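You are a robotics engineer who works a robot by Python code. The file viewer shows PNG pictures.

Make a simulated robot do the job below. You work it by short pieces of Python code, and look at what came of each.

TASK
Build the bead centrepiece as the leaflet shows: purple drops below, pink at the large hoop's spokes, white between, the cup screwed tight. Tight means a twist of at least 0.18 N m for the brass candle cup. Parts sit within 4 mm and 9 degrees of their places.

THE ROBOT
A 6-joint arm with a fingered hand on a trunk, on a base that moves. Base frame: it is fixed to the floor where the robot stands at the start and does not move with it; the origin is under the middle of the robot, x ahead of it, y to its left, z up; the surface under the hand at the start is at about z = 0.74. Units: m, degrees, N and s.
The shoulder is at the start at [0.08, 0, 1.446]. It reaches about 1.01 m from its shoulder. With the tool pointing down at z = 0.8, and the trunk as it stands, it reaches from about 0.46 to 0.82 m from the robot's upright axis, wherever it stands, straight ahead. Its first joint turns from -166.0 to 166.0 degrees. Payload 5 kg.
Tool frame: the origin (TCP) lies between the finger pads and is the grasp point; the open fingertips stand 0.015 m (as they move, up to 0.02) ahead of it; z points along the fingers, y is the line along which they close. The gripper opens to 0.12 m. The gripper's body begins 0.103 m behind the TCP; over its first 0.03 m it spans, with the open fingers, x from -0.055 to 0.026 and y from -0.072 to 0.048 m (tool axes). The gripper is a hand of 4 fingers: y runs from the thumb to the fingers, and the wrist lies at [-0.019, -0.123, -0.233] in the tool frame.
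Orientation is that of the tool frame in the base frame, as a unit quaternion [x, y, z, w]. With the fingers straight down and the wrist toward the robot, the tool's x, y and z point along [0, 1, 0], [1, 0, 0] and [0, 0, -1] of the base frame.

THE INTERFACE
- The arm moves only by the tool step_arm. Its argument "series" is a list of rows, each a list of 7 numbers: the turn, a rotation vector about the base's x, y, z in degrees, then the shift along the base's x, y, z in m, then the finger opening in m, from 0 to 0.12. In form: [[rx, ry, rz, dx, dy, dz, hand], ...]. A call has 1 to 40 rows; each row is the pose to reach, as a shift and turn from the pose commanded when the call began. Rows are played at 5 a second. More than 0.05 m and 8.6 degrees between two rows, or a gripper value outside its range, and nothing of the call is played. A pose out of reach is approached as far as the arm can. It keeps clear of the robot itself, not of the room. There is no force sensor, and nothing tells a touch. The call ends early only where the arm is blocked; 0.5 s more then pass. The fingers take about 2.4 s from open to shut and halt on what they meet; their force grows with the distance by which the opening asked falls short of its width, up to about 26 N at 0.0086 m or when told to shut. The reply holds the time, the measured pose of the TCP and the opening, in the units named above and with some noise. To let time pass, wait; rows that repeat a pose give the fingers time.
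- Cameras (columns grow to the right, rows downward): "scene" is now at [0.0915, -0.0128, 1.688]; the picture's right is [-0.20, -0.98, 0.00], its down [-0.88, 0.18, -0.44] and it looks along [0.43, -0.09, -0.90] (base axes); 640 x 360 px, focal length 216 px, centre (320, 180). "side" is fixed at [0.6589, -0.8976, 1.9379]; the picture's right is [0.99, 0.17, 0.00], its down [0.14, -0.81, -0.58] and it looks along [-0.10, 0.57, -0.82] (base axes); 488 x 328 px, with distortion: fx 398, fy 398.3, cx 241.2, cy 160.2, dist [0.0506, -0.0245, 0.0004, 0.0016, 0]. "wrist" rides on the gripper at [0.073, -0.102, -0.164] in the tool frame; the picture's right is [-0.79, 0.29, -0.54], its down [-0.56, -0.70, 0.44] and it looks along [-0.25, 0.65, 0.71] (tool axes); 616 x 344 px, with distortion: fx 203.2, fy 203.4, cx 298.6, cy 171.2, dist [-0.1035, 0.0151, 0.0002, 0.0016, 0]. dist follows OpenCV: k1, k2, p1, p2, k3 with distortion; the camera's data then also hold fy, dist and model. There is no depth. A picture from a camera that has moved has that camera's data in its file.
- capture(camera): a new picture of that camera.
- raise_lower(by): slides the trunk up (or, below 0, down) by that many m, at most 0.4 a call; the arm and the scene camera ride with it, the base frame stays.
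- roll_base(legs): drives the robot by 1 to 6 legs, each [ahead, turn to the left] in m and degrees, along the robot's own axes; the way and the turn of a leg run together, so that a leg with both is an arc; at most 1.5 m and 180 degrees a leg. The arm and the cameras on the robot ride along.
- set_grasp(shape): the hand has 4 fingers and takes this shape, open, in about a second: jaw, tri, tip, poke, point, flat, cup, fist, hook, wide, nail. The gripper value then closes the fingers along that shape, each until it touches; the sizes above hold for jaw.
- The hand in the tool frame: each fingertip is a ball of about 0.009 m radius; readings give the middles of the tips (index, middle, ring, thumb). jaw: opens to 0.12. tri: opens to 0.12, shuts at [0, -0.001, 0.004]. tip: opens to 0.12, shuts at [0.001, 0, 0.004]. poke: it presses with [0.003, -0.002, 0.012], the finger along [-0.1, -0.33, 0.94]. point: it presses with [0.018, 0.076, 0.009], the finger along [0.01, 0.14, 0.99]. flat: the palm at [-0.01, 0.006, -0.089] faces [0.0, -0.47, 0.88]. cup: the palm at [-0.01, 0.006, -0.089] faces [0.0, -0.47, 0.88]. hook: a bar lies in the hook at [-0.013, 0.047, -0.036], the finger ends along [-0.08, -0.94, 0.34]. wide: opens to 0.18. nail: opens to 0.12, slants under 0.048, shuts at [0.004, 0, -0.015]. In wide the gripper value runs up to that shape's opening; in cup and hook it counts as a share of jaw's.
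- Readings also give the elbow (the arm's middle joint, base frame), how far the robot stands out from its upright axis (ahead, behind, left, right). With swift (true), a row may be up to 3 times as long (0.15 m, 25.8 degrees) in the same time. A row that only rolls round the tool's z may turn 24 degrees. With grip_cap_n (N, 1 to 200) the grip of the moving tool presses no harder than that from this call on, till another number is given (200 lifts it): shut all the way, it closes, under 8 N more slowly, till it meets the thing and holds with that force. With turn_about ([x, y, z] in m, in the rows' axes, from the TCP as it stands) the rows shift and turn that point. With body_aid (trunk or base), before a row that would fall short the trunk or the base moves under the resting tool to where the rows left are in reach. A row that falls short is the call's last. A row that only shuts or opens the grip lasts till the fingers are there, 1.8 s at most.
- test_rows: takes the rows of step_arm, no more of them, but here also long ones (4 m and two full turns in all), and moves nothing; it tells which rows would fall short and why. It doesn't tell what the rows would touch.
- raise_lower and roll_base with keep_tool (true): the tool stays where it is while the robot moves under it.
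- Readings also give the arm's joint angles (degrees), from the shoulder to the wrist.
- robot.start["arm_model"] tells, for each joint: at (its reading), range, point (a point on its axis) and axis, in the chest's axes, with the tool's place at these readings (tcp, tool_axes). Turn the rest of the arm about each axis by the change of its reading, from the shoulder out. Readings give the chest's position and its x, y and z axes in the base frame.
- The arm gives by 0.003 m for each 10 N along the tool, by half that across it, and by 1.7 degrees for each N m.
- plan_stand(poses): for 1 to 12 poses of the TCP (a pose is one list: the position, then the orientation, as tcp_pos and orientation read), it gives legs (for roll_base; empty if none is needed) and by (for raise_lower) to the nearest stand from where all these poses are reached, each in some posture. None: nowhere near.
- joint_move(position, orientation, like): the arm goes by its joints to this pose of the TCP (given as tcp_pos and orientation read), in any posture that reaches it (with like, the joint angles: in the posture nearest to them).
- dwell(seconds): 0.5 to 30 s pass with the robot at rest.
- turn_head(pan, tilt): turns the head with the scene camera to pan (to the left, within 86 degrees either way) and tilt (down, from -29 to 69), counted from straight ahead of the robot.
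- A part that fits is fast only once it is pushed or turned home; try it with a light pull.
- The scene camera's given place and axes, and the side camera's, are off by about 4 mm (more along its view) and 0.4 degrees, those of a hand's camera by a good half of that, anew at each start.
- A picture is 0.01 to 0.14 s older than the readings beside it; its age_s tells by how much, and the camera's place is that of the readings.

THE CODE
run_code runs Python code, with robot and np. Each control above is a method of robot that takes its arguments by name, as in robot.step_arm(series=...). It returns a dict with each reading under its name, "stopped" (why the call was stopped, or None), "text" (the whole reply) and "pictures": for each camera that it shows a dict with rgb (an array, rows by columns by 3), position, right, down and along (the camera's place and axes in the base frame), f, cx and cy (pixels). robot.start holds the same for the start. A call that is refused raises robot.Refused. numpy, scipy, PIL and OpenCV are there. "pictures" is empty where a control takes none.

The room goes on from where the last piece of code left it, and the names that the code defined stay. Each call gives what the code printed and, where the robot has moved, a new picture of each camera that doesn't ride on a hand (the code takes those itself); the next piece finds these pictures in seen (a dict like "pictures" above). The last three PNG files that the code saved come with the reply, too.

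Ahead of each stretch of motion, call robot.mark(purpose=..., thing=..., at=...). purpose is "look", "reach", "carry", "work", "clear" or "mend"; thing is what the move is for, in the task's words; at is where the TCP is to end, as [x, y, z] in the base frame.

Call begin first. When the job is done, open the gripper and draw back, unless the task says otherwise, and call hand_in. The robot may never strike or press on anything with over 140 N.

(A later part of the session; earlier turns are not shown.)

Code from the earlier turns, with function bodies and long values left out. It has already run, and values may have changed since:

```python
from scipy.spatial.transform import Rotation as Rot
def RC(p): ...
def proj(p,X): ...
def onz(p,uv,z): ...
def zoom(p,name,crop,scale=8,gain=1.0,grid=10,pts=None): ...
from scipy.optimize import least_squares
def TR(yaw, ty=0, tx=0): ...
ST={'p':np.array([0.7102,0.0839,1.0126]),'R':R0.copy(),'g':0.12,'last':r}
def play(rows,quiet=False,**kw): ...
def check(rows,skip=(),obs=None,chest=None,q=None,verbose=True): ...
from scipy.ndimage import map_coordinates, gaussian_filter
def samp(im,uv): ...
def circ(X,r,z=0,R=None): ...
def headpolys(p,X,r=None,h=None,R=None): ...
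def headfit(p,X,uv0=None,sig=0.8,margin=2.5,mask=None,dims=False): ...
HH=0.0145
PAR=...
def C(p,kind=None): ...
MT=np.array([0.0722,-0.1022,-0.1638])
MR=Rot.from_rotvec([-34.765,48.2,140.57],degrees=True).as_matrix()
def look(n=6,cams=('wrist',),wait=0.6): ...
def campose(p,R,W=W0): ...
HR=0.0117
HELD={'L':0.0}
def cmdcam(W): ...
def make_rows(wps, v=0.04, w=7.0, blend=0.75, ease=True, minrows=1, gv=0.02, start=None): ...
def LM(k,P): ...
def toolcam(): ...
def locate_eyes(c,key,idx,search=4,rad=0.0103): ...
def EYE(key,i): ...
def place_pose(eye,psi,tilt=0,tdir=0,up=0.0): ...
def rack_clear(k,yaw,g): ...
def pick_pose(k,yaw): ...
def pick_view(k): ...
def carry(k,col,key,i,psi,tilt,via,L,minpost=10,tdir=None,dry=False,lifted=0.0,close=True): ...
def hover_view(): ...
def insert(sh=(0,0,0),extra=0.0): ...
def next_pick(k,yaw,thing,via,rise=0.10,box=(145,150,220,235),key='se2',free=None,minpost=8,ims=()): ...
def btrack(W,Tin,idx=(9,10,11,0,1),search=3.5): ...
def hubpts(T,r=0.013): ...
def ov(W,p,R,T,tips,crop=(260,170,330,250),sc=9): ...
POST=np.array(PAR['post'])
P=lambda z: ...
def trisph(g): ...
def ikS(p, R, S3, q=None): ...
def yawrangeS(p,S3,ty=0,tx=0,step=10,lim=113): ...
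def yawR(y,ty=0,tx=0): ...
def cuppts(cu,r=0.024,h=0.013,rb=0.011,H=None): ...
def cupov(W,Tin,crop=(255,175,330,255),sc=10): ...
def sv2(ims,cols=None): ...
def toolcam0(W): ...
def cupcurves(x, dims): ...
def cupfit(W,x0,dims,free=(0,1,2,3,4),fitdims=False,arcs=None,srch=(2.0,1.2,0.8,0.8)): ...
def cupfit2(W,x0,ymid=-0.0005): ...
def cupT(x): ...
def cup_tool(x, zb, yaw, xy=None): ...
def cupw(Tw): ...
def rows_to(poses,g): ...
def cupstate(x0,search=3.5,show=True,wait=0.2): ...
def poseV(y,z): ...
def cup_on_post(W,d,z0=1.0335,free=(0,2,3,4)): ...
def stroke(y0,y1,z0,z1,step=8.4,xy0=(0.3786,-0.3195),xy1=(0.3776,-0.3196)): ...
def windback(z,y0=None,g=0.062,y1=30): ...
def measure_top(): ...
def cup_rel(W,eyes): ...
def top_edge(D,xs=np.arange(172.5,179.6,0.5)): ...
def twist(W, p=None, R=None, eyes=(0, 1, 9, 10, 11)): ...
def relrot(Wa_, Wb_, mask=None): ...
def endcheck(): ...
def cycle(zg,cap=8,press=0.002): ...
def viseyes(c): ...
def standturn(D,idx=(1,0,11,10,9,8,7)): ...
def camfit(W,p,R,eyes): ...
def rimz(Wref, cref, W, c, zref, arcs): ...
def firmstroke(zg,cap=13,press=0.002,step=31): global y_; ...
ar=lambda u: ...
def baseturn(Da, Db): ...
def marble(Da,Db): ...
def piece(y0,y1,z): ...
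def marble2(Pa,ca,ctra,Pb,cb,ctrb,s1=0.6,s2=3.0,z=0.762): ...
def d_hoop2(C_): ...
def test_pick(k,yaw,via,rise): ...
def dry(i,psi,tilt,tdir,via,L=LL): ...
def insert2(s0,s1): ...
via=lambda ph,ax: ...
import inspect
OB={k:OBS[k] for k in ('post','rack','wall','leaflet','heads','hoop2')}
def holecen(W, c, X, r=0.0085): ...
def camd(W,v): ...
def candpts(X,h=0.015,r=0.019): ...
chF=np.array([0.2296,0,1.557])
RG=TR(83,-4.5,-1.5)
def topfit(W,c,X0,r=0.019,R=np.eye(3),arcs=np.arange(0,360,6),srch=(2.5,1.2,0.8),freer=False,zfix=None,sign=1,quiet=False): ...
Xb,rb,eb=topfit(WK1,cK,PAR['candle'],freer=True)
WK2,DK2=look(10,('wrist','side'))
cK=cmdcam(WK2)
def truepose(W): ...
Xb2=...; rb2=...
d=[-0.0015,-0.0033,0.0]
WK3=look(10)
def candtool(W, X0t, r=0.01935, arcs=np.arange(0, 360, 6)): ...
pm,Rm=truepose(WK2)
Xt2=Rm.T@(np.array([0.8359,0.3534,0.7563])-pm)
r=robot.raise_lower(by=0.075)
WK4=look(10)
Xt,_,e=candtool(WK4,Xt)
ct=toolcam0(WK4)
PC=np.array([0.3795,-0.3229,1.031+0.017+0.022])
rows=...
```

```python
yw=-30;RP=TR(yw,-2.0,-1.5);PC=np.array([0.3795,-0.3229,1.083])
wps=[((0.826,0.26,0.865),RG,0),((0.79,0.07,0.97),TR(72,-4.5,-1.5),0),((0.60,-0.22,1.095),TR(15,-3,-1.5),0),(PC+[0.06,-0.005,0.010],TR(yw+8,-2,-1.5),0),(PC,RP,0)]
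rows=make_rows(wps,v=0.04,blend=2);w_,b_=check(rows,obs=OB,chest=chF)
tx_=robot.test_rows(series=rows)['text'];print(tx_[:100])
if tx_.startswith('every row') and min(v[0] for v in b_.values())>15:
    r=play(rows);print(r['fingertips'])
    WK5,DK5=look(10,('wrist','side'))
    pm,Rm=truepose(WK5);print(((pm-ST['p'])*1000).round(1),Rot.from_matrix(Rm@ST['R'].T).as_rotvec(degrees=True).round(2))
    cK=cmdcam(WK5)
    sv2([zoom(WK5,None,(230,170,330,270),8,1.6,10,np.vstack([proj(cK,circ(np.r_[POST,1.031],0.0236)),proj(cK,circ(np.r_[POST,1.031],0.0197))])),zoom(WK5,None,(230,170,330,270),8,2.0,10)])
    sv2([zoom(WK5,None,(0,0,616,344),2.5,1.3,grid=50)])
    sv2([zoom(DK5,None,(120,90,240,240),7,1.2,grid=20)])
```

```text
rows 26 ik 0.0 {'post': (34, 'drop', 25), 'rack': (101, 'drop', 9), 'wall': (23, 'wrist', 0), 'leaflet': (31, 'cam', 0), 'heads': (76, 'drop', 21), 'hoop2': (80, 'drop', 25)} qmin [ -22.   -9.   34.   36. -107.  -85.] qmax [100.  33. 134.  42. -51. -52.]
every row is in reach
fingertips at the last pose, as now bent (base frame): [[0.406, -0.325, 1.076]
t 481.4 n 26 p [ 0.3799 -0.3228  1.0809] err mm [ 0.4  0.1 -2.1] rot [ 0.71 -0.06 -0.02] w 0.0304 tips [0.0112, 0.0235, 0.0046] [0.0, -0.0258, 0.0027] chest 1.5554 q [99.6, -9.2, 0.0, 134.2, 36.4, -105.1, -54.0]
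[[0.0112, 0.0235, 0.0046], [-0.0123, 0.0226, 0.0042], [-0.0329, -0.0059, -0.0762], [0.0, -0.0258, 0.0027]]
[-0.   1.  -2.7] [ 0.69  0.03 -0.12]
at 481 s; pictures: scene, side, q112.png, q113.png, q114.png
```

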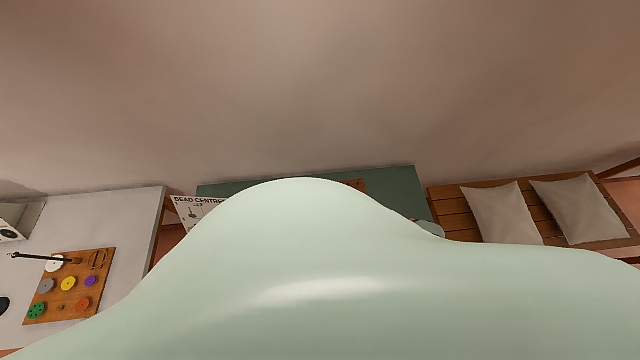

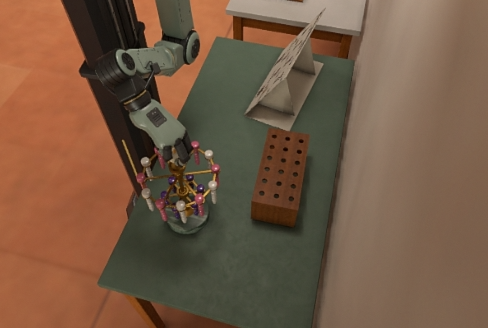

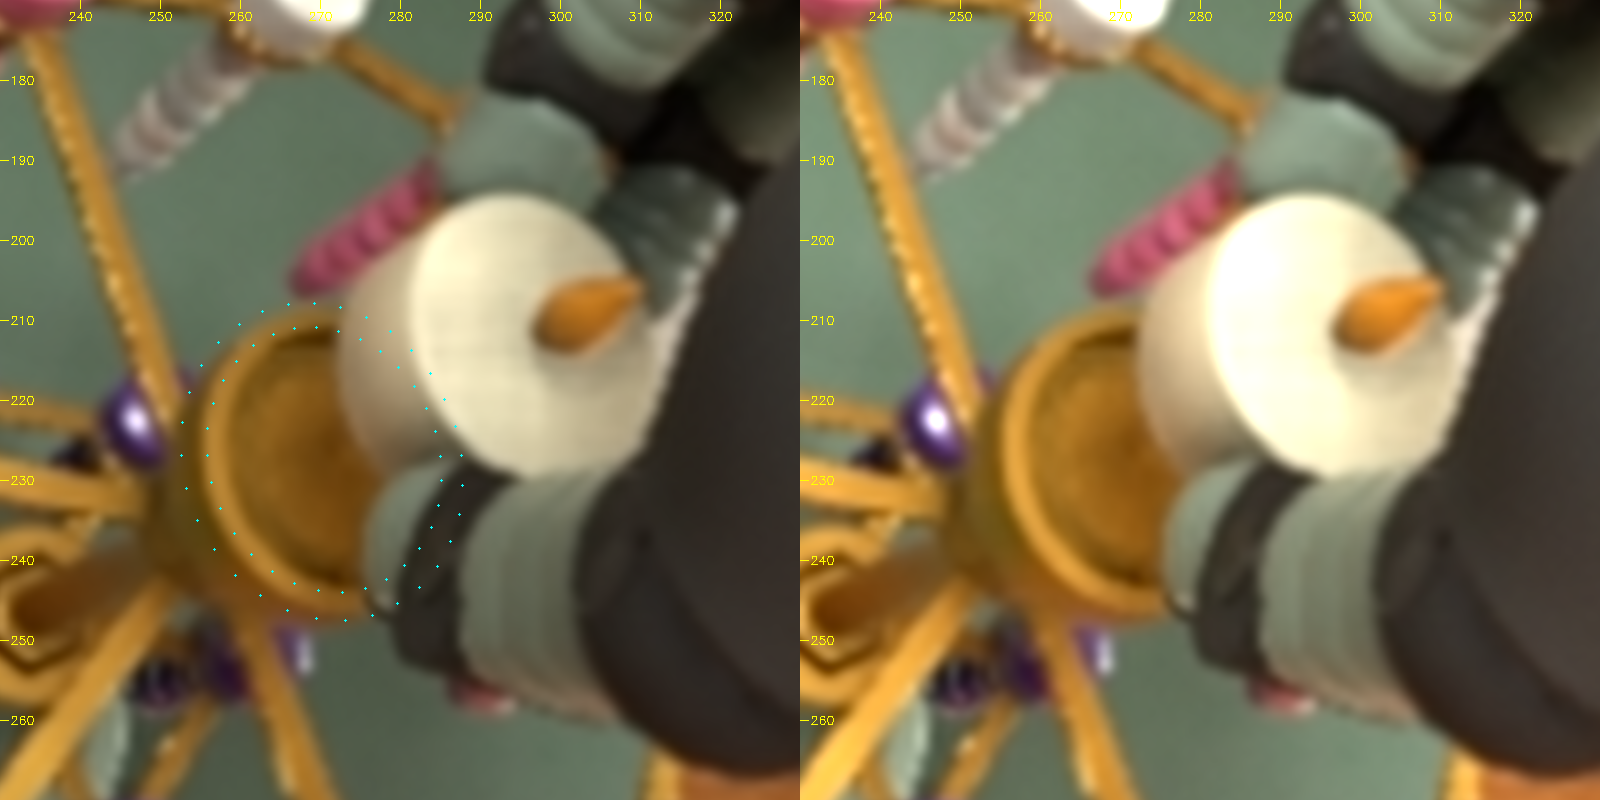

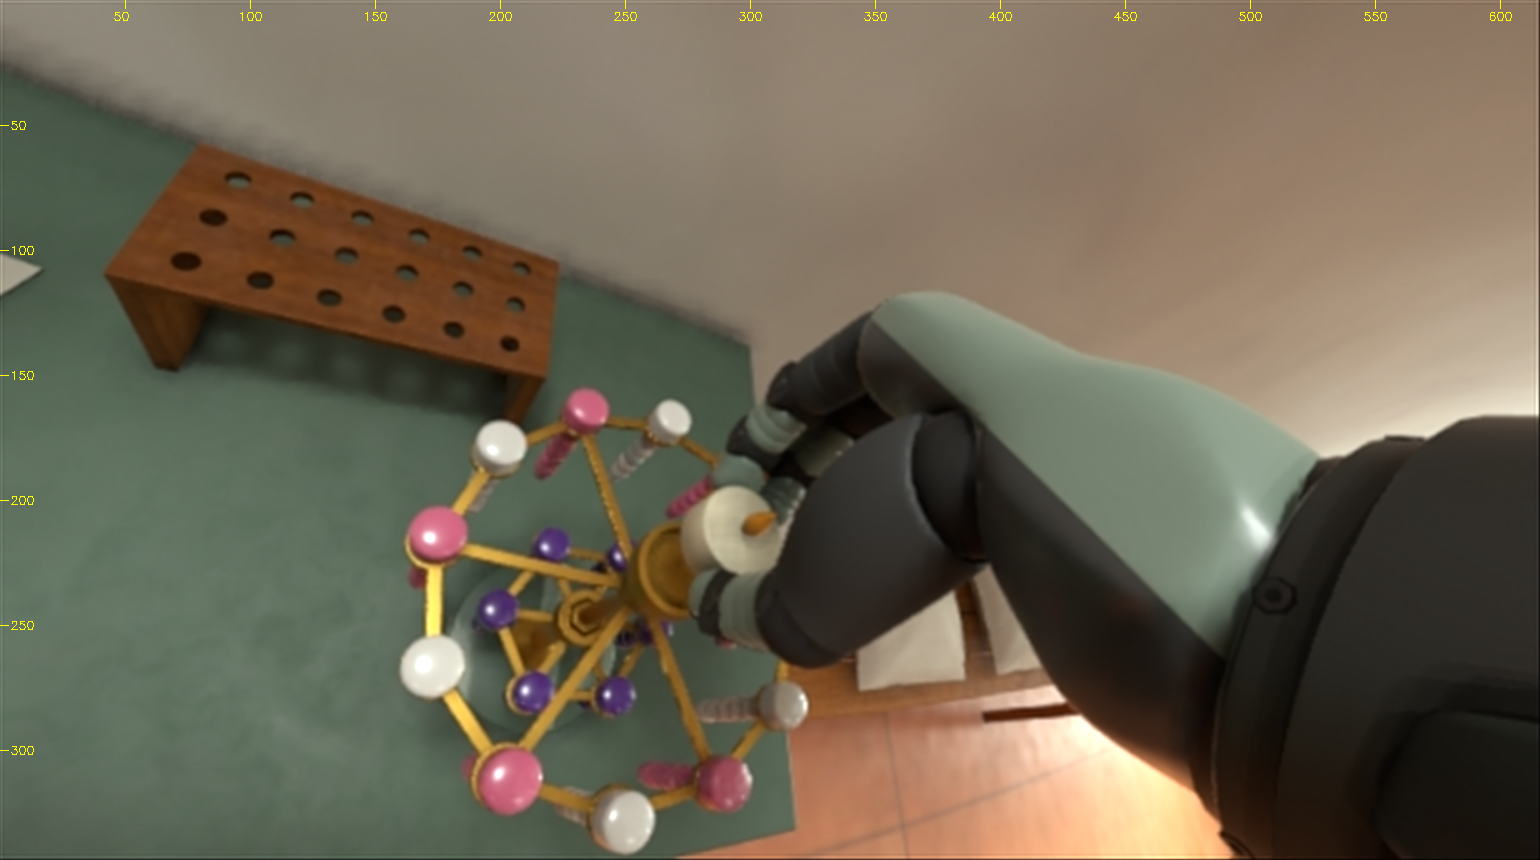

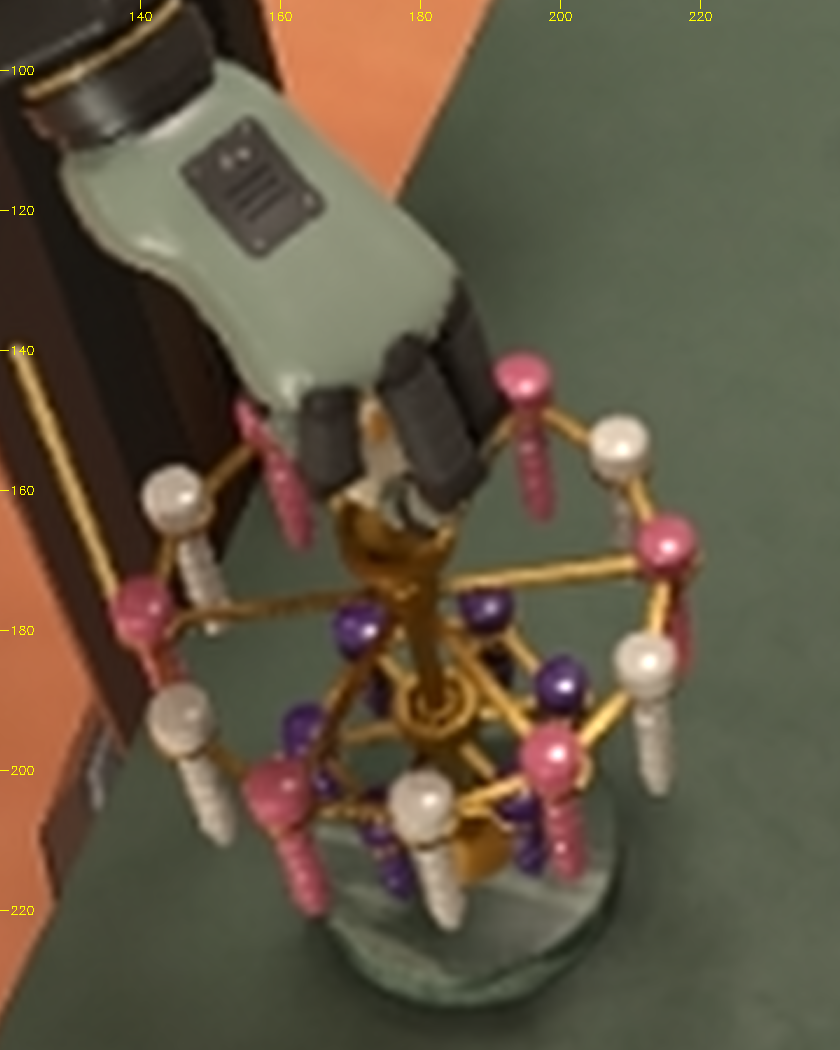

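```python
def edges(W,c,curve,a,cen,s,sign,chan=0,thr=0.35):
    f=gaussian_filter(W['f32'],(0.5,0.5,0));f=f@np.array(chan,float) if np.ndim(chan) else f[...,chan]
    a=np.array(a,float);u=proj(c,curve(a));t=proj(c,curve(a+1))-u;t/=np.linalg.norm(t,axis=1)[:,None];n=np.c_[t[:,1],-t[:,0]];n*=np.sign(((u-proj(c,cen)[0])*n).sum(1))[:,None]
    ds=np.linspace(-s,s,41);G=sign*np.array([sum(samp(f,u+t*tt+n*(d-.5))-samp(f,u+t*tt+n*(d+.5)) for tt in (-.7,0,.7)) for d in ds]).T
    j=G.argmax(1);ok=(j>0)&(j<len(ds)-1)&(G.max(1)>thr*np.median(G.max(1)))
    return a[ok],(u+n*ds[j][:,None])[ok],n[ok]
def ring(X,r,R=np.eye(3),z=0): return lambda a:np.array(X)+np.c_[r*np.cos(np.radians(a)),r*np.sin(np.radians(a)),z+0*a]@R.T
pm5,Rm5=truepose(WK5);cT=C(campose(pm5,Rm5,WK5))
A=np.arange(0,360,5.);uu=proj(cT,ring(np.r_[POST,1.031],0.0216)(A));vis=A[uu[:,0]<269];print(vis)
def rimfit(W,c,X0,vis,freez=False):
    X=np.array(X0,float);w=0.00195;rm=0.02165
    for s in (2.0,1.2,0.8):
        O=[(sg,)+edges(W,c,ring(X,rm+sg*w),vis,X,s,sg) for sg in (1,-1)]
        def mk(v): return X+np.r_[v[:2],v[3] if freez else 0]*1e-3,w+v[2]*1e-3
        def res(v):
            Y,w_=mk(v);return np.r_[np.concatenate([((proj(c,ring(Y,rm+sg*w_)(a))-e)*n).sum(1) for sg,a,e,n in O])/0.15,v/10]
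        so=least_squares(res,np.zeros(4),loss='soft_l1');X,w=mk(so.x)
    print('rim',X.round(4),'half width',round(w,5),[len(o[1]) for o in O],'rms',(np.sqrt(np.mean(so.fun**2))*.15).round(2));return X
X0=np.r_[onz(cT,proj(cT,np.r_[POST,1.031])[0]+[1.5,0.5],1.031)[0]]
Xrim=rimfit(WK5,cT,X0,vis);Xrim2=rimfit(WK5,cT,Xrim,vis,True)
# the hand's pose against the rack holes, as a check of the height
Hs=[LM(('h',i,j),PAR)+[0,0,-0.0123] for i in range(3) for j in range(6)];U=[holecen(WK5,cT,X,0.0078) for X in Hs]
print(np.array([u-proj(cT,X)[0] for X,(u,k) in zip(Hs,U)]).round(1).T)
sv2([zoom(WK5,None,(245,185,320,255),12,1.4,10,np.vstack([proj(cT,circ(Xrim,0.0236)),proj(cT,circ(Xrim,0.0197))]))])
```

```text
[ 10.  15.  20.  25.  30.  35.  40.  45.  50.  55.  60.  65.  70.  75.  80.  85.  90.  95. 100. 105. 110. 115. 120. 125. 130. 135. 140. 145. 150. 155.]
rim [ 0.3786 -0.3234  1.031 ] half width 0.00183 [30, 30] rms 0.17
rim [ 0.3794 -0.3248  1.0278] half width 0.00186 [30, 30] rms 0.16
[[1.6 1.2 1.  0.7 0.2 0.1 1.5 0.8 0.7 0.6 0.3 0.1 1.2 0.8 0.6 0.7 0.5 0.2]
 [1.6 1.4 1.2 1.2 1.2 1.  1.6 0.1 1.5 1.3 1.2 1.2 0.4 0.4 0.4 0.2 0.4 0.3]]
at 481 s; pictures: q115.png
```

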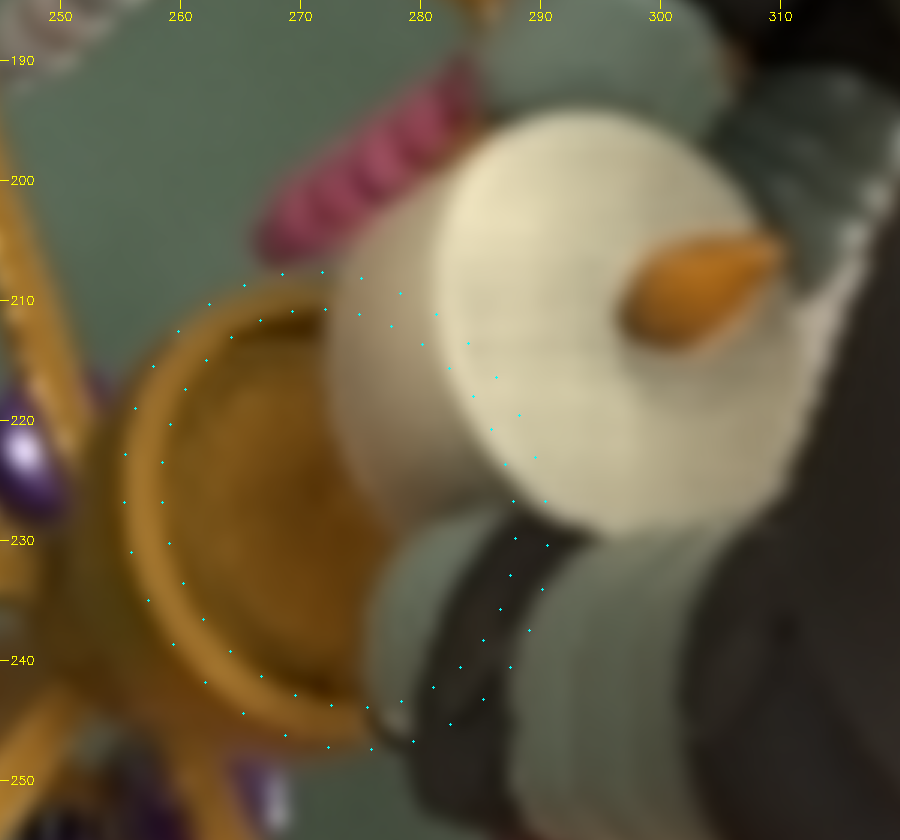

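```python
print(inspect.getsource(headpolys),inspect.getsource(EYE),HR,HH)
for i in range(12):
    X=LM(('be2',i),PAR);print(i,X.round(4),proj(cT,X+[0,0,0.012])[0].round(1))
```

```text
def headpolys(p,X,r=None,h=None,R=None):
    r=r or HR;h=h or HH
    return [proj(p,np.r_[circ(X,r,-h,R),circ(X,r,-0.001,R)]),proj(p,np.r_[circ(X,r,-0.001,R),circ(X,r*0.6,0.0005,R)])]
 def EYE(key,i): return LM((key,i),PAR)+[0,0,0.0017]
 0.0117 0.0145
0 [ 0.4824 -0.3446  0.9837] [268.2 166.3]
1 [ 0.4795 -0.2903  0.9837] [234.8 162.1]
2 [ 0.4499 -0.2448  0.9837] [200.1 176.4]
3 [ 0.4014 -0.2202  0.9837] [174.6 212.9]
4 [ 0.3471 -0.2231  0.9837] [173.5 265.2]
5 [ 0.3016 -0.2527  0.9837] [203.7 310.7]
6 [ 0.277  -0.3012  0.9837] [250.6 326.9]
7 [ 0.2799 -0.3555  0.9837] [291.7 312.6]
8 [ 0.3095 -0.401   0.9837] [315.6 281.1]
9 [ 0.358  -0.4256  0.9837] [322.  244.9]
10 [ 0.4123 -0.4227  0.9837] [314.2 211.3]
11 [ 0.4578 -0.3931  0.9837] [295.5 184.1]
at 481 s; pictures: none, as the robot has not moved
```

```python
HU={};allp=[]
for i in range(9):
    X=LM(('be2',i),PAR)+[0,0,0.0017+HH]
    u,_,pl,rms=headfit(cT,0,None) if False else headfit(dict(WK5,**{k:cT[k] for k in ('position','right','down','along')}),X,margin=1.5)
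    HU[i]=u;allp.append(pl);print(i,(u-proj(cT,X)[0]).round(2),round(rms,1))
def hm(v,i):
    a=np.radians(PAR['be2'][3]+v[3]+30*i);return np.r_[PAR['be2'][:2]+v[:2]*1e-3+0.105*np.array([np.cos(a),np.sin(a)]),0.9837+0.0017+HH+v[2]*1e-3]
so=least_squares(lambda v:np.concatenate([proj(cT,hm(v,i))[0]-u for i,u in HU.items()])/0.5,np.zeros(4),loss='soft_l1');vh=so.x
print(vh.round(2),(so.fun*0.5).round(1),np.sqrt(np.diag(np.linalg.inv(so.jac.T@so.jac))).round(2))
print('centre',PAR['be2'][:2]+vh[:2]*1e-3)
for z in (1.028,1.029,1.030,1.031,1.032): print(z,onz(cT,proj(cT,Xrim)[0],z)[0].round(4))
sv2([zoom(WK5,None,(150,145,335,344),5,1.2,20,np.vstack(allp))])
```

```text
0 [0.39 1.26] 0.0
1 [-0.08  1.74] 0.0
2 [0.15 1.75] 0.0
3 [0.93 0.28] 0.1
4 [-0.25  0.88] 0.0
5 [0.61 1.29] 0.0
6 [0.   1.54] 0.0
7 [-0.09  0.93] 0.1
8 [-0.59  0.82] 0.0
[-1.28 -0.66 -1.5  -0.11] [-0.3  0.   0.3 -0.4  0.2 -0.3 -0.5  1.1  0.7  0.4 -0.4 -0.2 -0.1 -0.6 -0.1  0.1  0.4  0.3] [0.26 0.35 0.75 0.15]
centre [ 0.3784 -0.3236]
1.028 [ 0.3793 -0.3251  1.028 ]
1.029 [ 0.3791 -0.3245  1.029 ]
1.03 [ 0.3788 -0.3239  1.03  ]
1.031 [ 0.3786 -0.3234  1.031 ]
1.032 [ 0.3784 -0.3228  1.032 ]
at 481 s; pictures: q116.png
```

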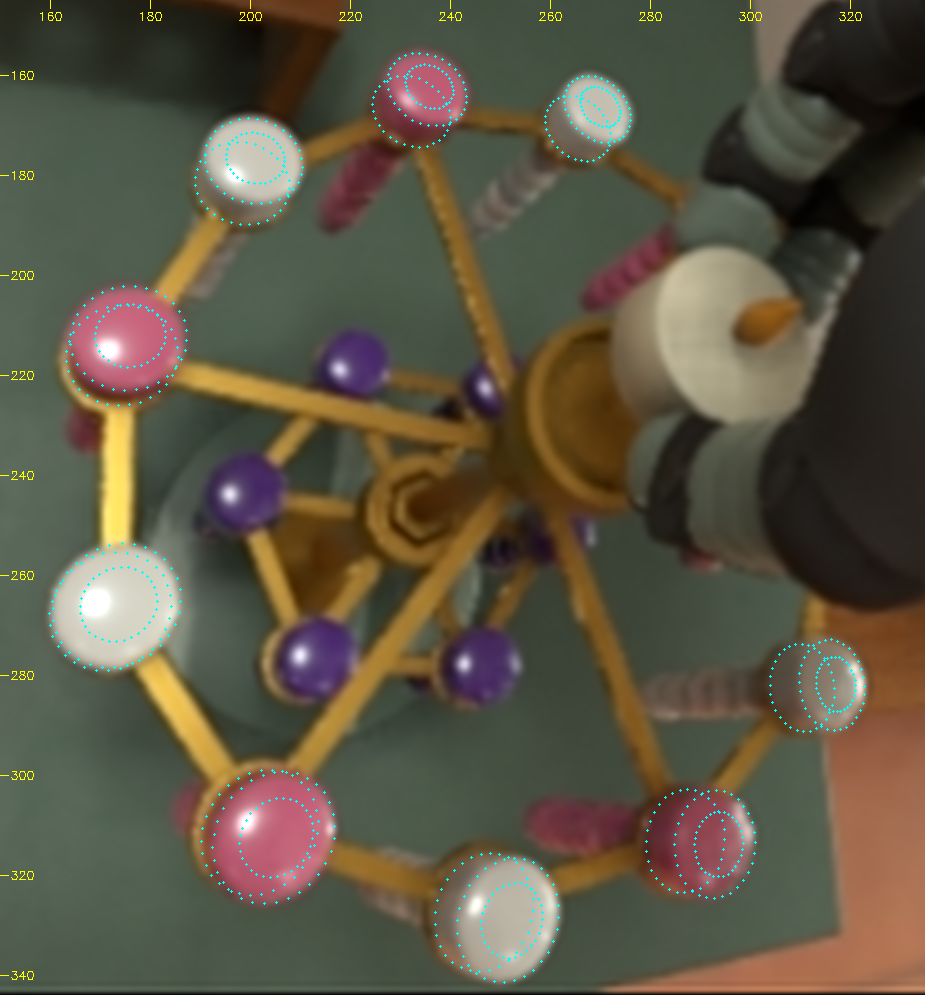

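```python
def candfit(W,x0,tips=None,H=0.018,fitH=False,fixax=None,atop=None,abot=None,flame=None,FL=0.0185,bsign=1):
    # x: top centre (tool frame, m), then the lean of the axis (degrees about tool x, y); the axis points down
    ct=toolcam0(W);x=np.array(x0,float);r=0.019;bias=0.2
    fr=lambda x:Rot.from_rotvec([x[3],x[4],0],degrees=True).as_matrix()
    A=np.arange(0,360,5.)
    for s in (1.8,1.0,0.8):
        R=fr(x);ut=proj(ct,ring(x[:3],r,R)(A));ub=proj(ct,ring(x[:3],r,R,H)(A))
        at=A[(ut[:,1]<227)&~((ut[:,0]>306)&(ut[:,1]>201))] if atop is None else atop
        ab=A[(ub[:,0]<279.5)&(ub[:,1]<226)] if abot is None else abot
        O=[(0,)+edges(W,ct,ring(x[:3],r,R),at,x[:3],s,1,chan=(0.3,0.5,0.2)),(1,)+edges(W,ct,ring(x[:3],r,R,H),ab,x[:3]+R[:,2]*H,s,bsign,chan=(0,1,0) if bsign>0 else 1)]
        sc=np.array([1e-3,1e-3,1e-3,1,1])
        def mk(v):
            y=x+v[:5]*sc
            if fixax is not None: y[3:]=fixax
            return y,(H+v[5]*1e-3 if fitH else H)
        def res(v):
            y,h=mk(v);R=fr(y);o=[(((proj(ct,ring(y[:3],r,R,h*k)(a))-e)*n).sum(1)+bias)/0.25 for k,a,e,n in O]
            if tips is not None:
                d=np.linalg.norm(np.cross(np.array(tips)-y[:3],R[:,2]),axis=1);o.append((d-d.mean())/0.0004)
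            if flame is not None: o.append((proj(ct,y[:3]-R[:,2]*FL)[0]-flame)/0.3)
            return np.r_[np.concatenate(o),v/20]
        so=least_squares(res,np.zeros(6),loss='soft_l1');x,H=mk(so.x)
    R=fr(x);print('top',(x[:3]*1000).round(1),'lean',x[3:].round(1),'H',round(H*1000,1),'bottom',((x[:3]+R[:,2]*H)*1000).round(1),[len(o[1]) for o in O],'rms',(np.sqrt(np.mean(so.fun**2))*.25).round(2),'sd',np.sqrt(np.diag(np.linalg.inv(so.jac.T@so.jac))).round(1))
    im=zoom(W,None,(262,185,322,245),10,1.4,10,np.vstack([proj(ct,circ(x[:3],r,0,R)),proj(ct,circ(x[:3],r,H,R)),proj(ct,x[:3]-R[:,2]*FL)]))
    return x,H,im
ax=truepose(WK3)[1].T@[0,0,-1];up3=[np.degrees(-np.arcsin(ax[1])),np.degrees(np.arcsin(ax[0]))];print('upright at grasp',np.round(up3,1))
ax=Rm5.T@[0,0,-1];up5=[np.degrees(-np.arcsin(ax[1])),np.degrees(np.arcsin(ax[0]))];print('upright now',np.round(up5,1))
t3=[[0.0112,0.0235,0.0046],[-0.0123,0.0233,0.0038],[0.0003,-0.0265,0.0027]];t5_=[[0.0112,0.0235,0.0046],[-0.0123,0.0226,0.0042],[0.0,-0.0258,0.0027]]
x3,H3,i3=candfit(WK3,[0.0005,0,-0.002,*up3],t3,fitH=True,fixax=up3)
x3f,_,i3f=candfit(WK3,x3,t3,H3)
x4,_,i4=candfit(WK4,x3,t5_,H3)
x5,_,i5=candfit(WK5,x4,t5_,H3)
sv2([i3,i4,i5])
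```

```text
upright at grasp [1.1 3.9]
upright now [1.1 1.4]
top [ 0.   0.4 -2.3] lean [1.1 3.9] H 14.6 bottom [ 1.   0.1 12.3] [33, 7] rms 0.23 sd [ 0.2  0.3  0.5 20.  20.   0.3]
top [ 0.3  0.2 -2.8] lean [2.9 3. ] H 14.6 bottom [ 1.1 -0.5 11.8] [36, 8] rms 0.22 sd [ 0.2  0.3  0.4  0.4  0.6 20. ]
top [ 1.   0.5 -2.9] lean [3.6 2.4] H 14.6 bottom [ 1.7 -0.4 11.7] [34, 7] rms 0.25 sd [ 0.2  0.3  0.4  0.5  0.6 20. ]
top [ 0.9  0.4 -3. ] lean [3.8 4.4] H 14.6 bottom [ 2.  -0.6 11.5] [36, 13] rms 0.26 sd [ 0.2  0.3  0.5  0.5  0.6 20. ]
at 481 s; pictures: q117.png
```

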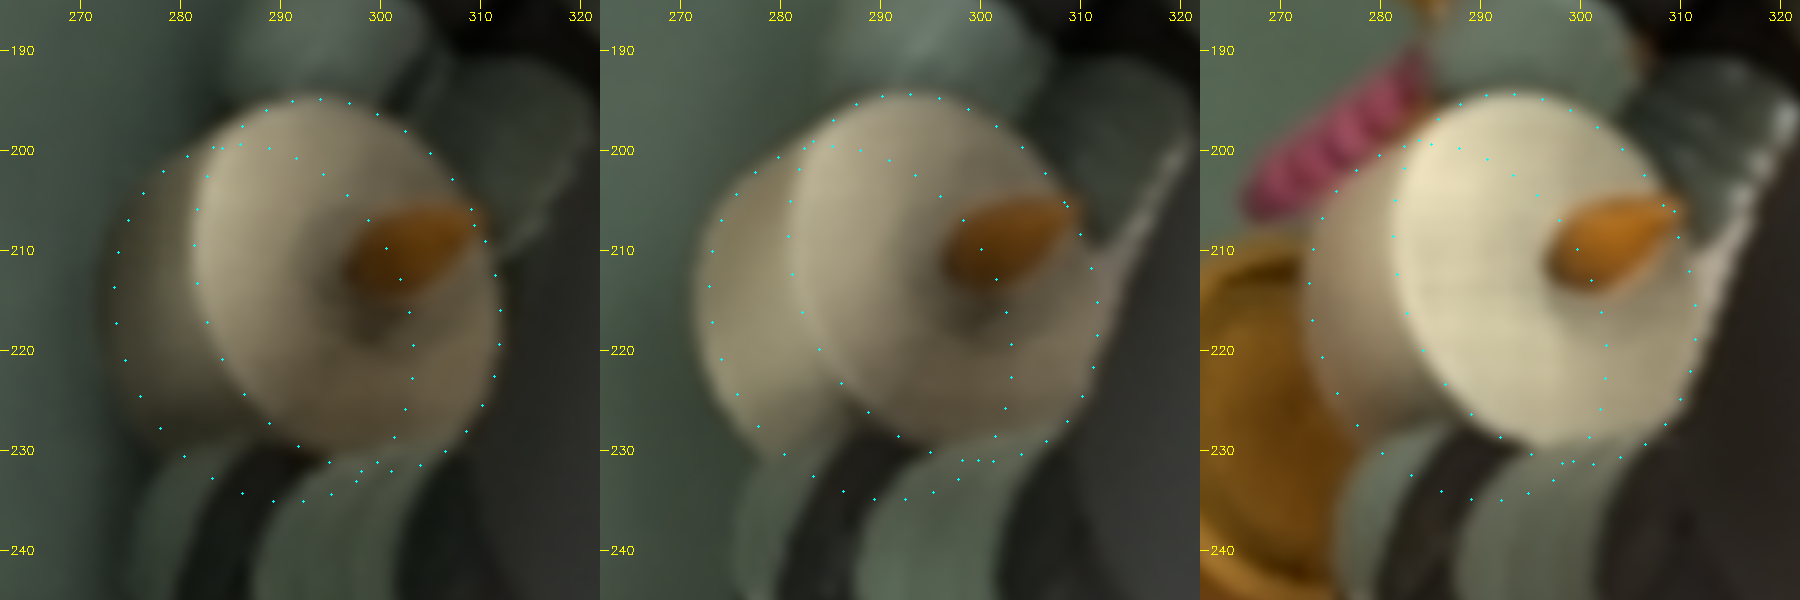

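```python
x3,H3,i3=candfit(WK3,[0.0005,0,-0.002,*up3],t3,H=0.018,fitH=True,fixax=up3,bsign=-1)
ct=toolcam0(WK3);R_=Rot.from_rotvec([*x3[3:],0],degrees=True).as_matrix()
for FL in (0.018,0.02,0.022): print(FL,proj(ct,x3[:3]-R_[:,2]*FL)[0].round(1))
x4,_,i4=candfit(WK4,x3,t5_,H3)
x5,_,i5=candfit(WK5,x3,t5_,H3)
x5b,H5,i5b=candfit(WK5,x3,t5_,H3,fitH=True)
sv2([i3,i4,i5])
```

```text
top [ 0.   0.6 -2.1] lean [1.1 3.9] H 18.4 bottom [ 1.3  0.2 16.3] [35, 11] rms 0.27 sd [ 0.2  0.4  0.6 20.  20.   0.3]
0.018 [308.9 207.5]
0.02 [310.3 206.9]
0.022 [311.7 206.2]
top [ 0.7  0.9 -2.7] lean [3.6 0.6] H 18.4 bottom [ 0.9 -0.2 15.7] [33, 18] rms 0.24 sd [ 0.2  0.3  0.5  0.5  0.5 20. ]
top [ 0.2  1.  -2.8] lean [2.3 1.5] H 18.4 bottom [ 0.7  0.2 15.6] [38, 19] rms 0.29 sd [ 0.2  0.5  0.7  0.5  0.5 20. ]
top [ 0.6  0.4 -3.4] lean [2.9 2.5] H 16.9 bottom [ 1.4 -0.4 13.4] [38, 18] rms 0.21 sd [0.2 0.2 0.4 0.4 0.5 0.3]
at 481 s; pictures: q118.png
```

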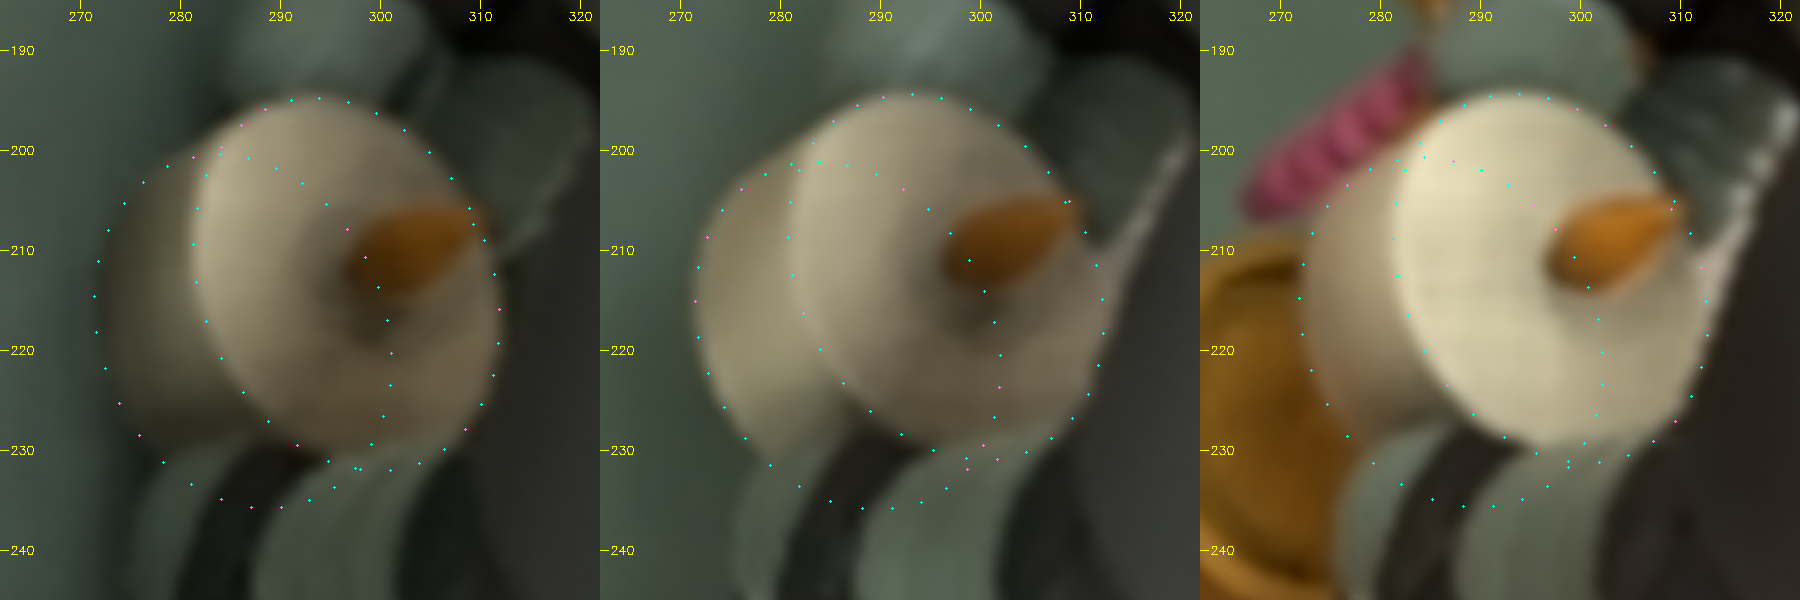

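```python
BT=np.array([0.001,0.0,0.0152]);axc=Rot.from_rotvec([2.2,2.4,0],degrees=True).apply([0,0,1])
CUPX=np.array([0.3786,-0.3237,1.030])
aw=Rm5@axc;rv=np.cross(aw,[0,0,-1]);dR=Rot.from_rotvec(rv).as_matrix();print('turn',np.degrees(rv).round(2),'foot now',(pm5+Rm5@BT).round(4))
pt=CUPX+[0,0,0.003]-dR@Rm5@BT;d=pt-pm5;print((d*1000).round(1))
p1=ST['p']+d;R1=dR@ST['R']
rows=make_rows([(p1+[0,0,0.012],R1,0,0.011),(p1,R1,0,0.007)],blend=0.5);check(rows,obs=OB,chest=chF)
r=play(rows);print(r['fingertips'])
WK6,DK6=look(12,('wrist','side'))
pm6,Rm6=truepose(WK6);print(((pm6-ST['p'])*1000).round(1),Rot.from_matrix(Rm6@ST['R'].T).as_rotvec(degrees=True).round(2))
cT6=C(campose(pm6,Rm6,WK6))
sv2([zoom(WK6,None,(250,180,325,255),10,1.4,10,np.vstack([proj(cT6,circ(CUPX,0.0236)),proj(cT6,circ(CUPX,0.0197))])),zoom(WK6,None,(250,180,325,255),10,1.6,10)])
```

```text
turn [-1.38 -0.43 -0.  ] foot now [ 0.38   -0.3215  1.0651]
[ -1.6  -1.8 -32.1]
rows 6 ik 0.0 {'post': (2, 'drop', 5), 'rack': (247, 'indextip', 5), 'wall': (411, 'index', 0), 'leaflet': (284, 'elbow', 5), 'heads': (75, 'indextip', 5), 'hoop2': (48, 'drop', 5)} qmin [ 100.  -12.  131.   37. -104.  -60.] qmax [101. -10. 134.  37. -99. -55.]
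t 483.1 n 6 p [ 0.3775 -0.3243  1.0482] err mm [-0.4  0.4 -2.7] rot [ 0.63 -0.08 -0.01] w 0.0304 tips [0.0112, 0.0235, 0.0046] [0.0, -0.0258, 0.0027] chest 1.5554 q [100.3, -12.0, 0.0, 130.3, 36.3, -98.7, -59.2]
[[0.0112, 0.0235, 0.0046], [-0.0123, 0.0226, 0.0042], [-0.0329, -0.0059, -0.0762], [0.0, -0.0258, 0.0027]]
[-0.5  1.3 -2.2] [ 0.54  0.19 -0.02]
at 483 s; pictures: scene, side, q119.png
```

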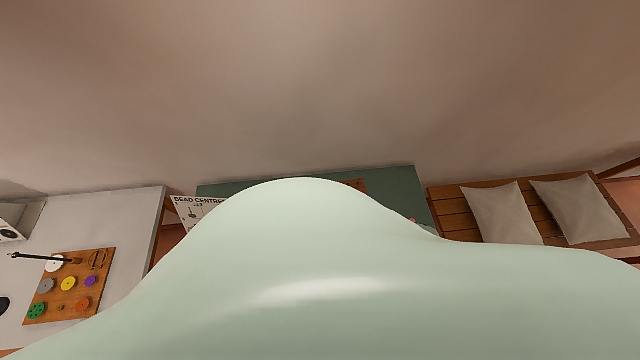

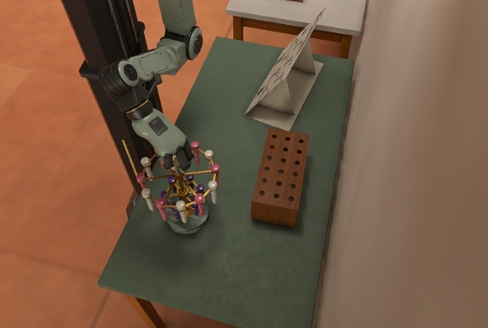

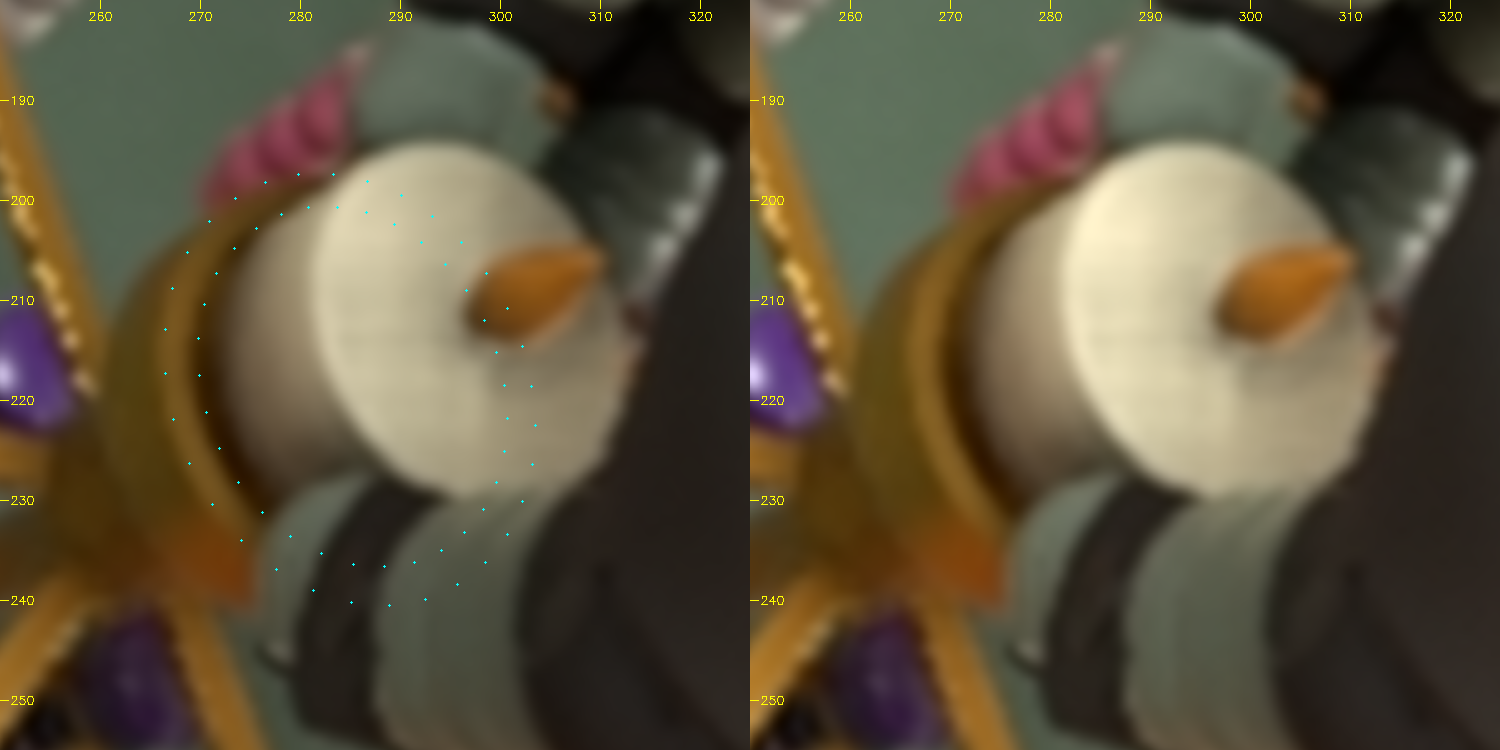

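```python
def headring(W,c,idx):
    HU={};Wc=dict(W,**{k:c[k] for k in ('position','right','down','along')})
    for i in idx:
        X=hm(vh,i);uv=proj(c,X)[0]
        if uv[1]>328: continue
        u,_,pl,rms=headfit(Wc,X,margin=1.5);HU[i]=u
    so=least_squares(lambda v:np.concatenate([proj(c,hm(v,i))[0]-u for i,u in HU.items()])/0.5,vh,loss='soft_l1')
    print(list(HU),so.x.round(2),(so.fun*0.5).round(1),np.sqrt(np.diag(np.linalg.inv(so.jac.T@so.jac))).round(2));return so.x
v6=headring(WK6,cT6,range(9))
uu=proj(cT6,ring(CUPX,0.0216)(A));vis=A[(uu[:,0]<275)&(uu[:,1]<229)]
Xr6=rimfit(WK6,cT6,np.r_[CUPX[:2],1.030+(v6[2]-vh[2])*1e-3],vis)
x6,H6,i6=candfit(WK6,x5,t5_,0.018)
R_=Rot.from_rotvec([*x6[3:],0],degrees=True).as_matrix()
print('foot',(pm6+Rm6@BT).round(4),(pm6+Rm6@(x6[:3]+R_[:,2]*H6)).round(4),'heads axis',(PAR['be2'][:2]+v6[:2]*1e-3).round(4))
print('tips',[(pm6+Rm6@np.array(t)).round(4) for t in t5_])
```

```text
[0, 1, 2, 3, 4, 5, 7, 8] [-1.86  0.75 -0.73 -0.  ] [-0.3 -0.   0.3 -0.5  0.2 -0.4 -0.3  0.8  1.1  0.3 -0.6 -0.2 -0.1 -0.2  0.1  0.3] [0.25 0.35 0.62 0.15]
rim [ 0.3784 -0.3225  1.0308] half width 0.0018 [15, 18] rms 0.25
top [ 0.3  0.5 -3.6] lean [ 3.  -0.3] H 18.0 bottom [ 0.2 -0.4 14.4] [36, 12] rms 0.24 sd [ 0.1  0.2  0.4  0.4  0.5 20. ]
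foot [ 0.3781 -0.3234  1.0335] [ 0.3773 -0.3239  1.0344] heads axis [ 0.3778 -0.3222]
tips [array([ 0.4034, -0.3257,  1.0445]), array([ 0.3909, -0.3456,  1.046 ]), array([ 0.3551, -0.3107,  1.0451])]
at 483 s; pictures: none, as the robot has not moved
```

```python
robot.mark(purpose='carry',thing='candle',at=[0.3783,-0.3235,1.045])
rows=[[0,0,0,0.0004,0.0011,-0.0012,0],[0,0,0,0.0004,0.0012,-0.0036,0],[0,0,0,0.0004,0.0012,-0.0056,0]]
r=play(rows);print(r['fingertips'])
WK7=look(12)
pm7,Rm7=truepose(WK7);print(((pm7-ST['p'])*1000).round(1),Rot.from_matrix(Rm7@ST['R'].T).as_rotvec(degrees=True).round(2))
cT7=C(campose(pm7,Rm7,WK7))
v7=headring(WK7,cT7,range(9))
uu=proj(cT7,ring(CUPX,0.0216)(A));vis=A[(uu[:,0]<277)&(uu[:,1]<227)]
Xr7=rimfit(WK7,cT7,np.r_[Xr6[:2],1.030+(v7[2]-vh[2])*1e-3],vis)
print('foot',(pm7+Rm7@BT).round(4))
sv2([zoom(WK6,None,(250,180,325,255),10,1.6,10),zoom(WK7,None,(250,180,325,255),10,1.6,10)])
```

```text
t 483.9 n 3 p [ 0.3784 -0.3235  1.0445] err mm [ 0.1  0.  -0.8] rot [ 0.47 -0.04  0.04] w 0.0303 tips [0.0112, 0.0235, 0.0046] [-0.001, -0.0265, 0.0038] chest 1.5554 q [100.3, -12.4, 0.0, 129.8, 36.3, -97.9, -59.8]
[[0.0112, 0.0235, 0.0046], [-0.0123, 0.0226, 0.0042], [-0.0329, -0.0059, -0.0762], [-0.001, -0.0265, 0.0038]]
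[-0.1  2.  -0.4] [0.45 0.05 0.09]
[0, 1, 2, 3, 4, 5, 7, 8] [-0.91  1.46 -0.85  0.05] [-0.6  0.1  0.1 -0.3  0.1 -0.3 -0.3  0.8  1.1  0.  -0.6 -0.7  2.7  0.3 -0.2  0.1] [0.27 0.34 0.67 0.15]
rim [ 0.3792 -0.3218  1.0306] half width 0.00173 [13, 14] rms 0.25
foot [ 0.3789 -0.3216  1.0297]
at 484 s; pictures: scene, side, q120.png
```

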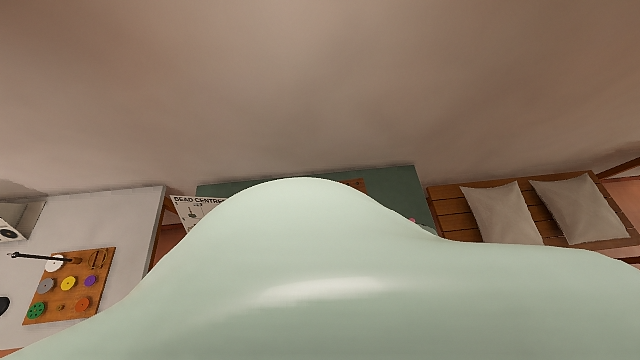

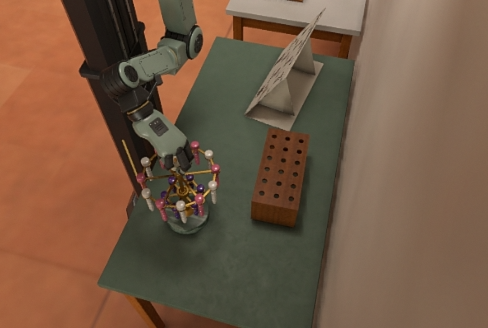

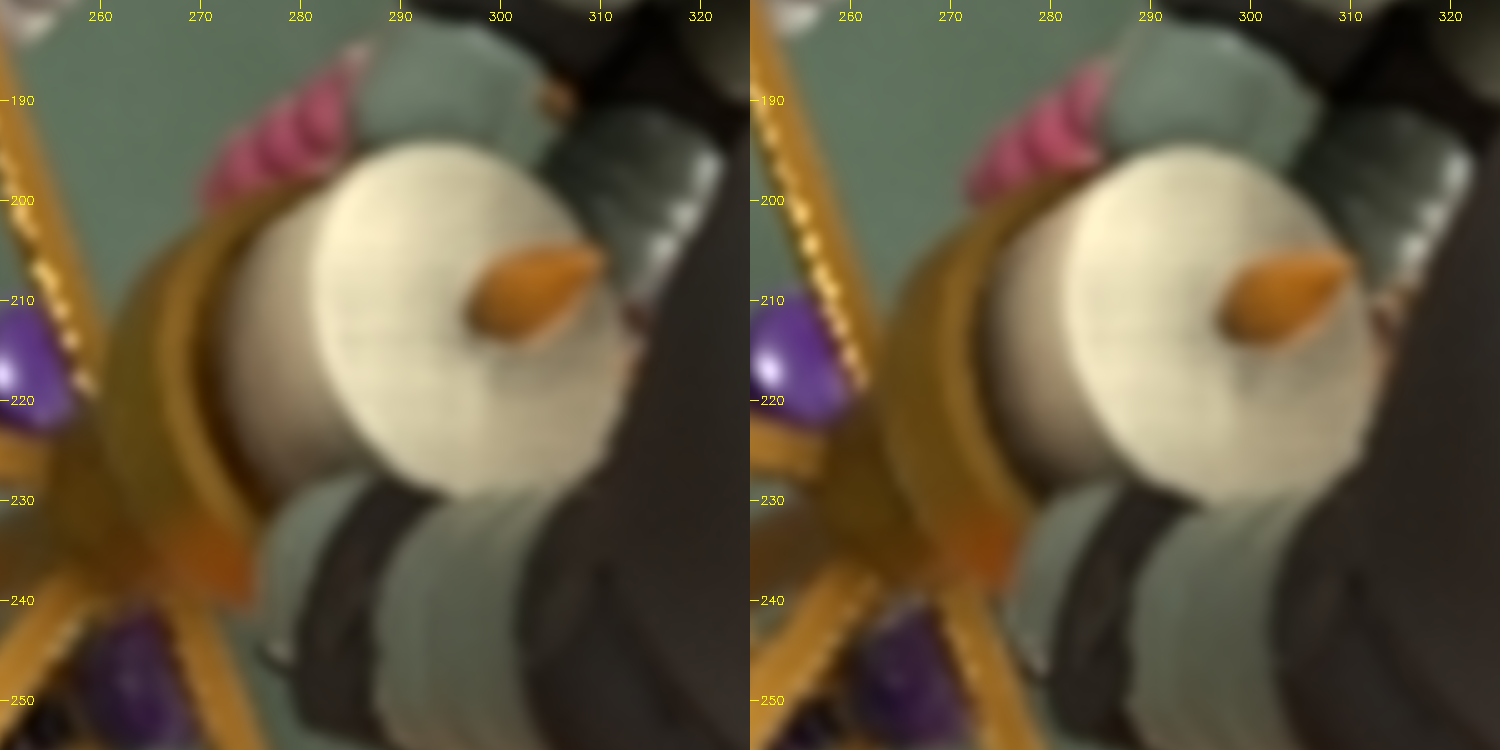

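```python
robot.mark(purpose='clear',thing='candle',at=[0.3783,-0.3235,1.046])
rows=[[0,0,0,0,0,0.0005,0.038],[0,0,0,0,0,0.001,0.046],[0,0,0,0,0,0.002,0.054]]
r=play(rows);print(r['fingertips'])
WK8,DK8=look(12,('wrist','side'))
pm8,Rm8=truepose(WK8);cT8=C(campose(pm8,Rm8,WK8))
sv2([zoom(WK7,None,(250,180,325,255),10,1.6,10),zoom(WK8,None,(250,180,325,255),10,1.6,10)])
```

```text
t 486.1 n 3 p [ 0.3776 -0.3232  1.0435] err mm [-0.7  0.3 -3.8] rot [0.57 0.02 0.04] w 0.0507 tips [0.0118, 0.0345, 0.005] [-0.0003, -0.0358, 0.0035] chest 1.5554 q [100.3, -12.3, 0.0, 129.9, 36.2, -98.1, -59.6]
[[0.0118, 0.0345, 0.005], [-0.0107, 0.0355, 0.0049], [-0.0327, -0.0077, -0.066], [-0.0003, -0.0358, 0.0035]]
at 486 s; pictures: scene, side, q121.png
```

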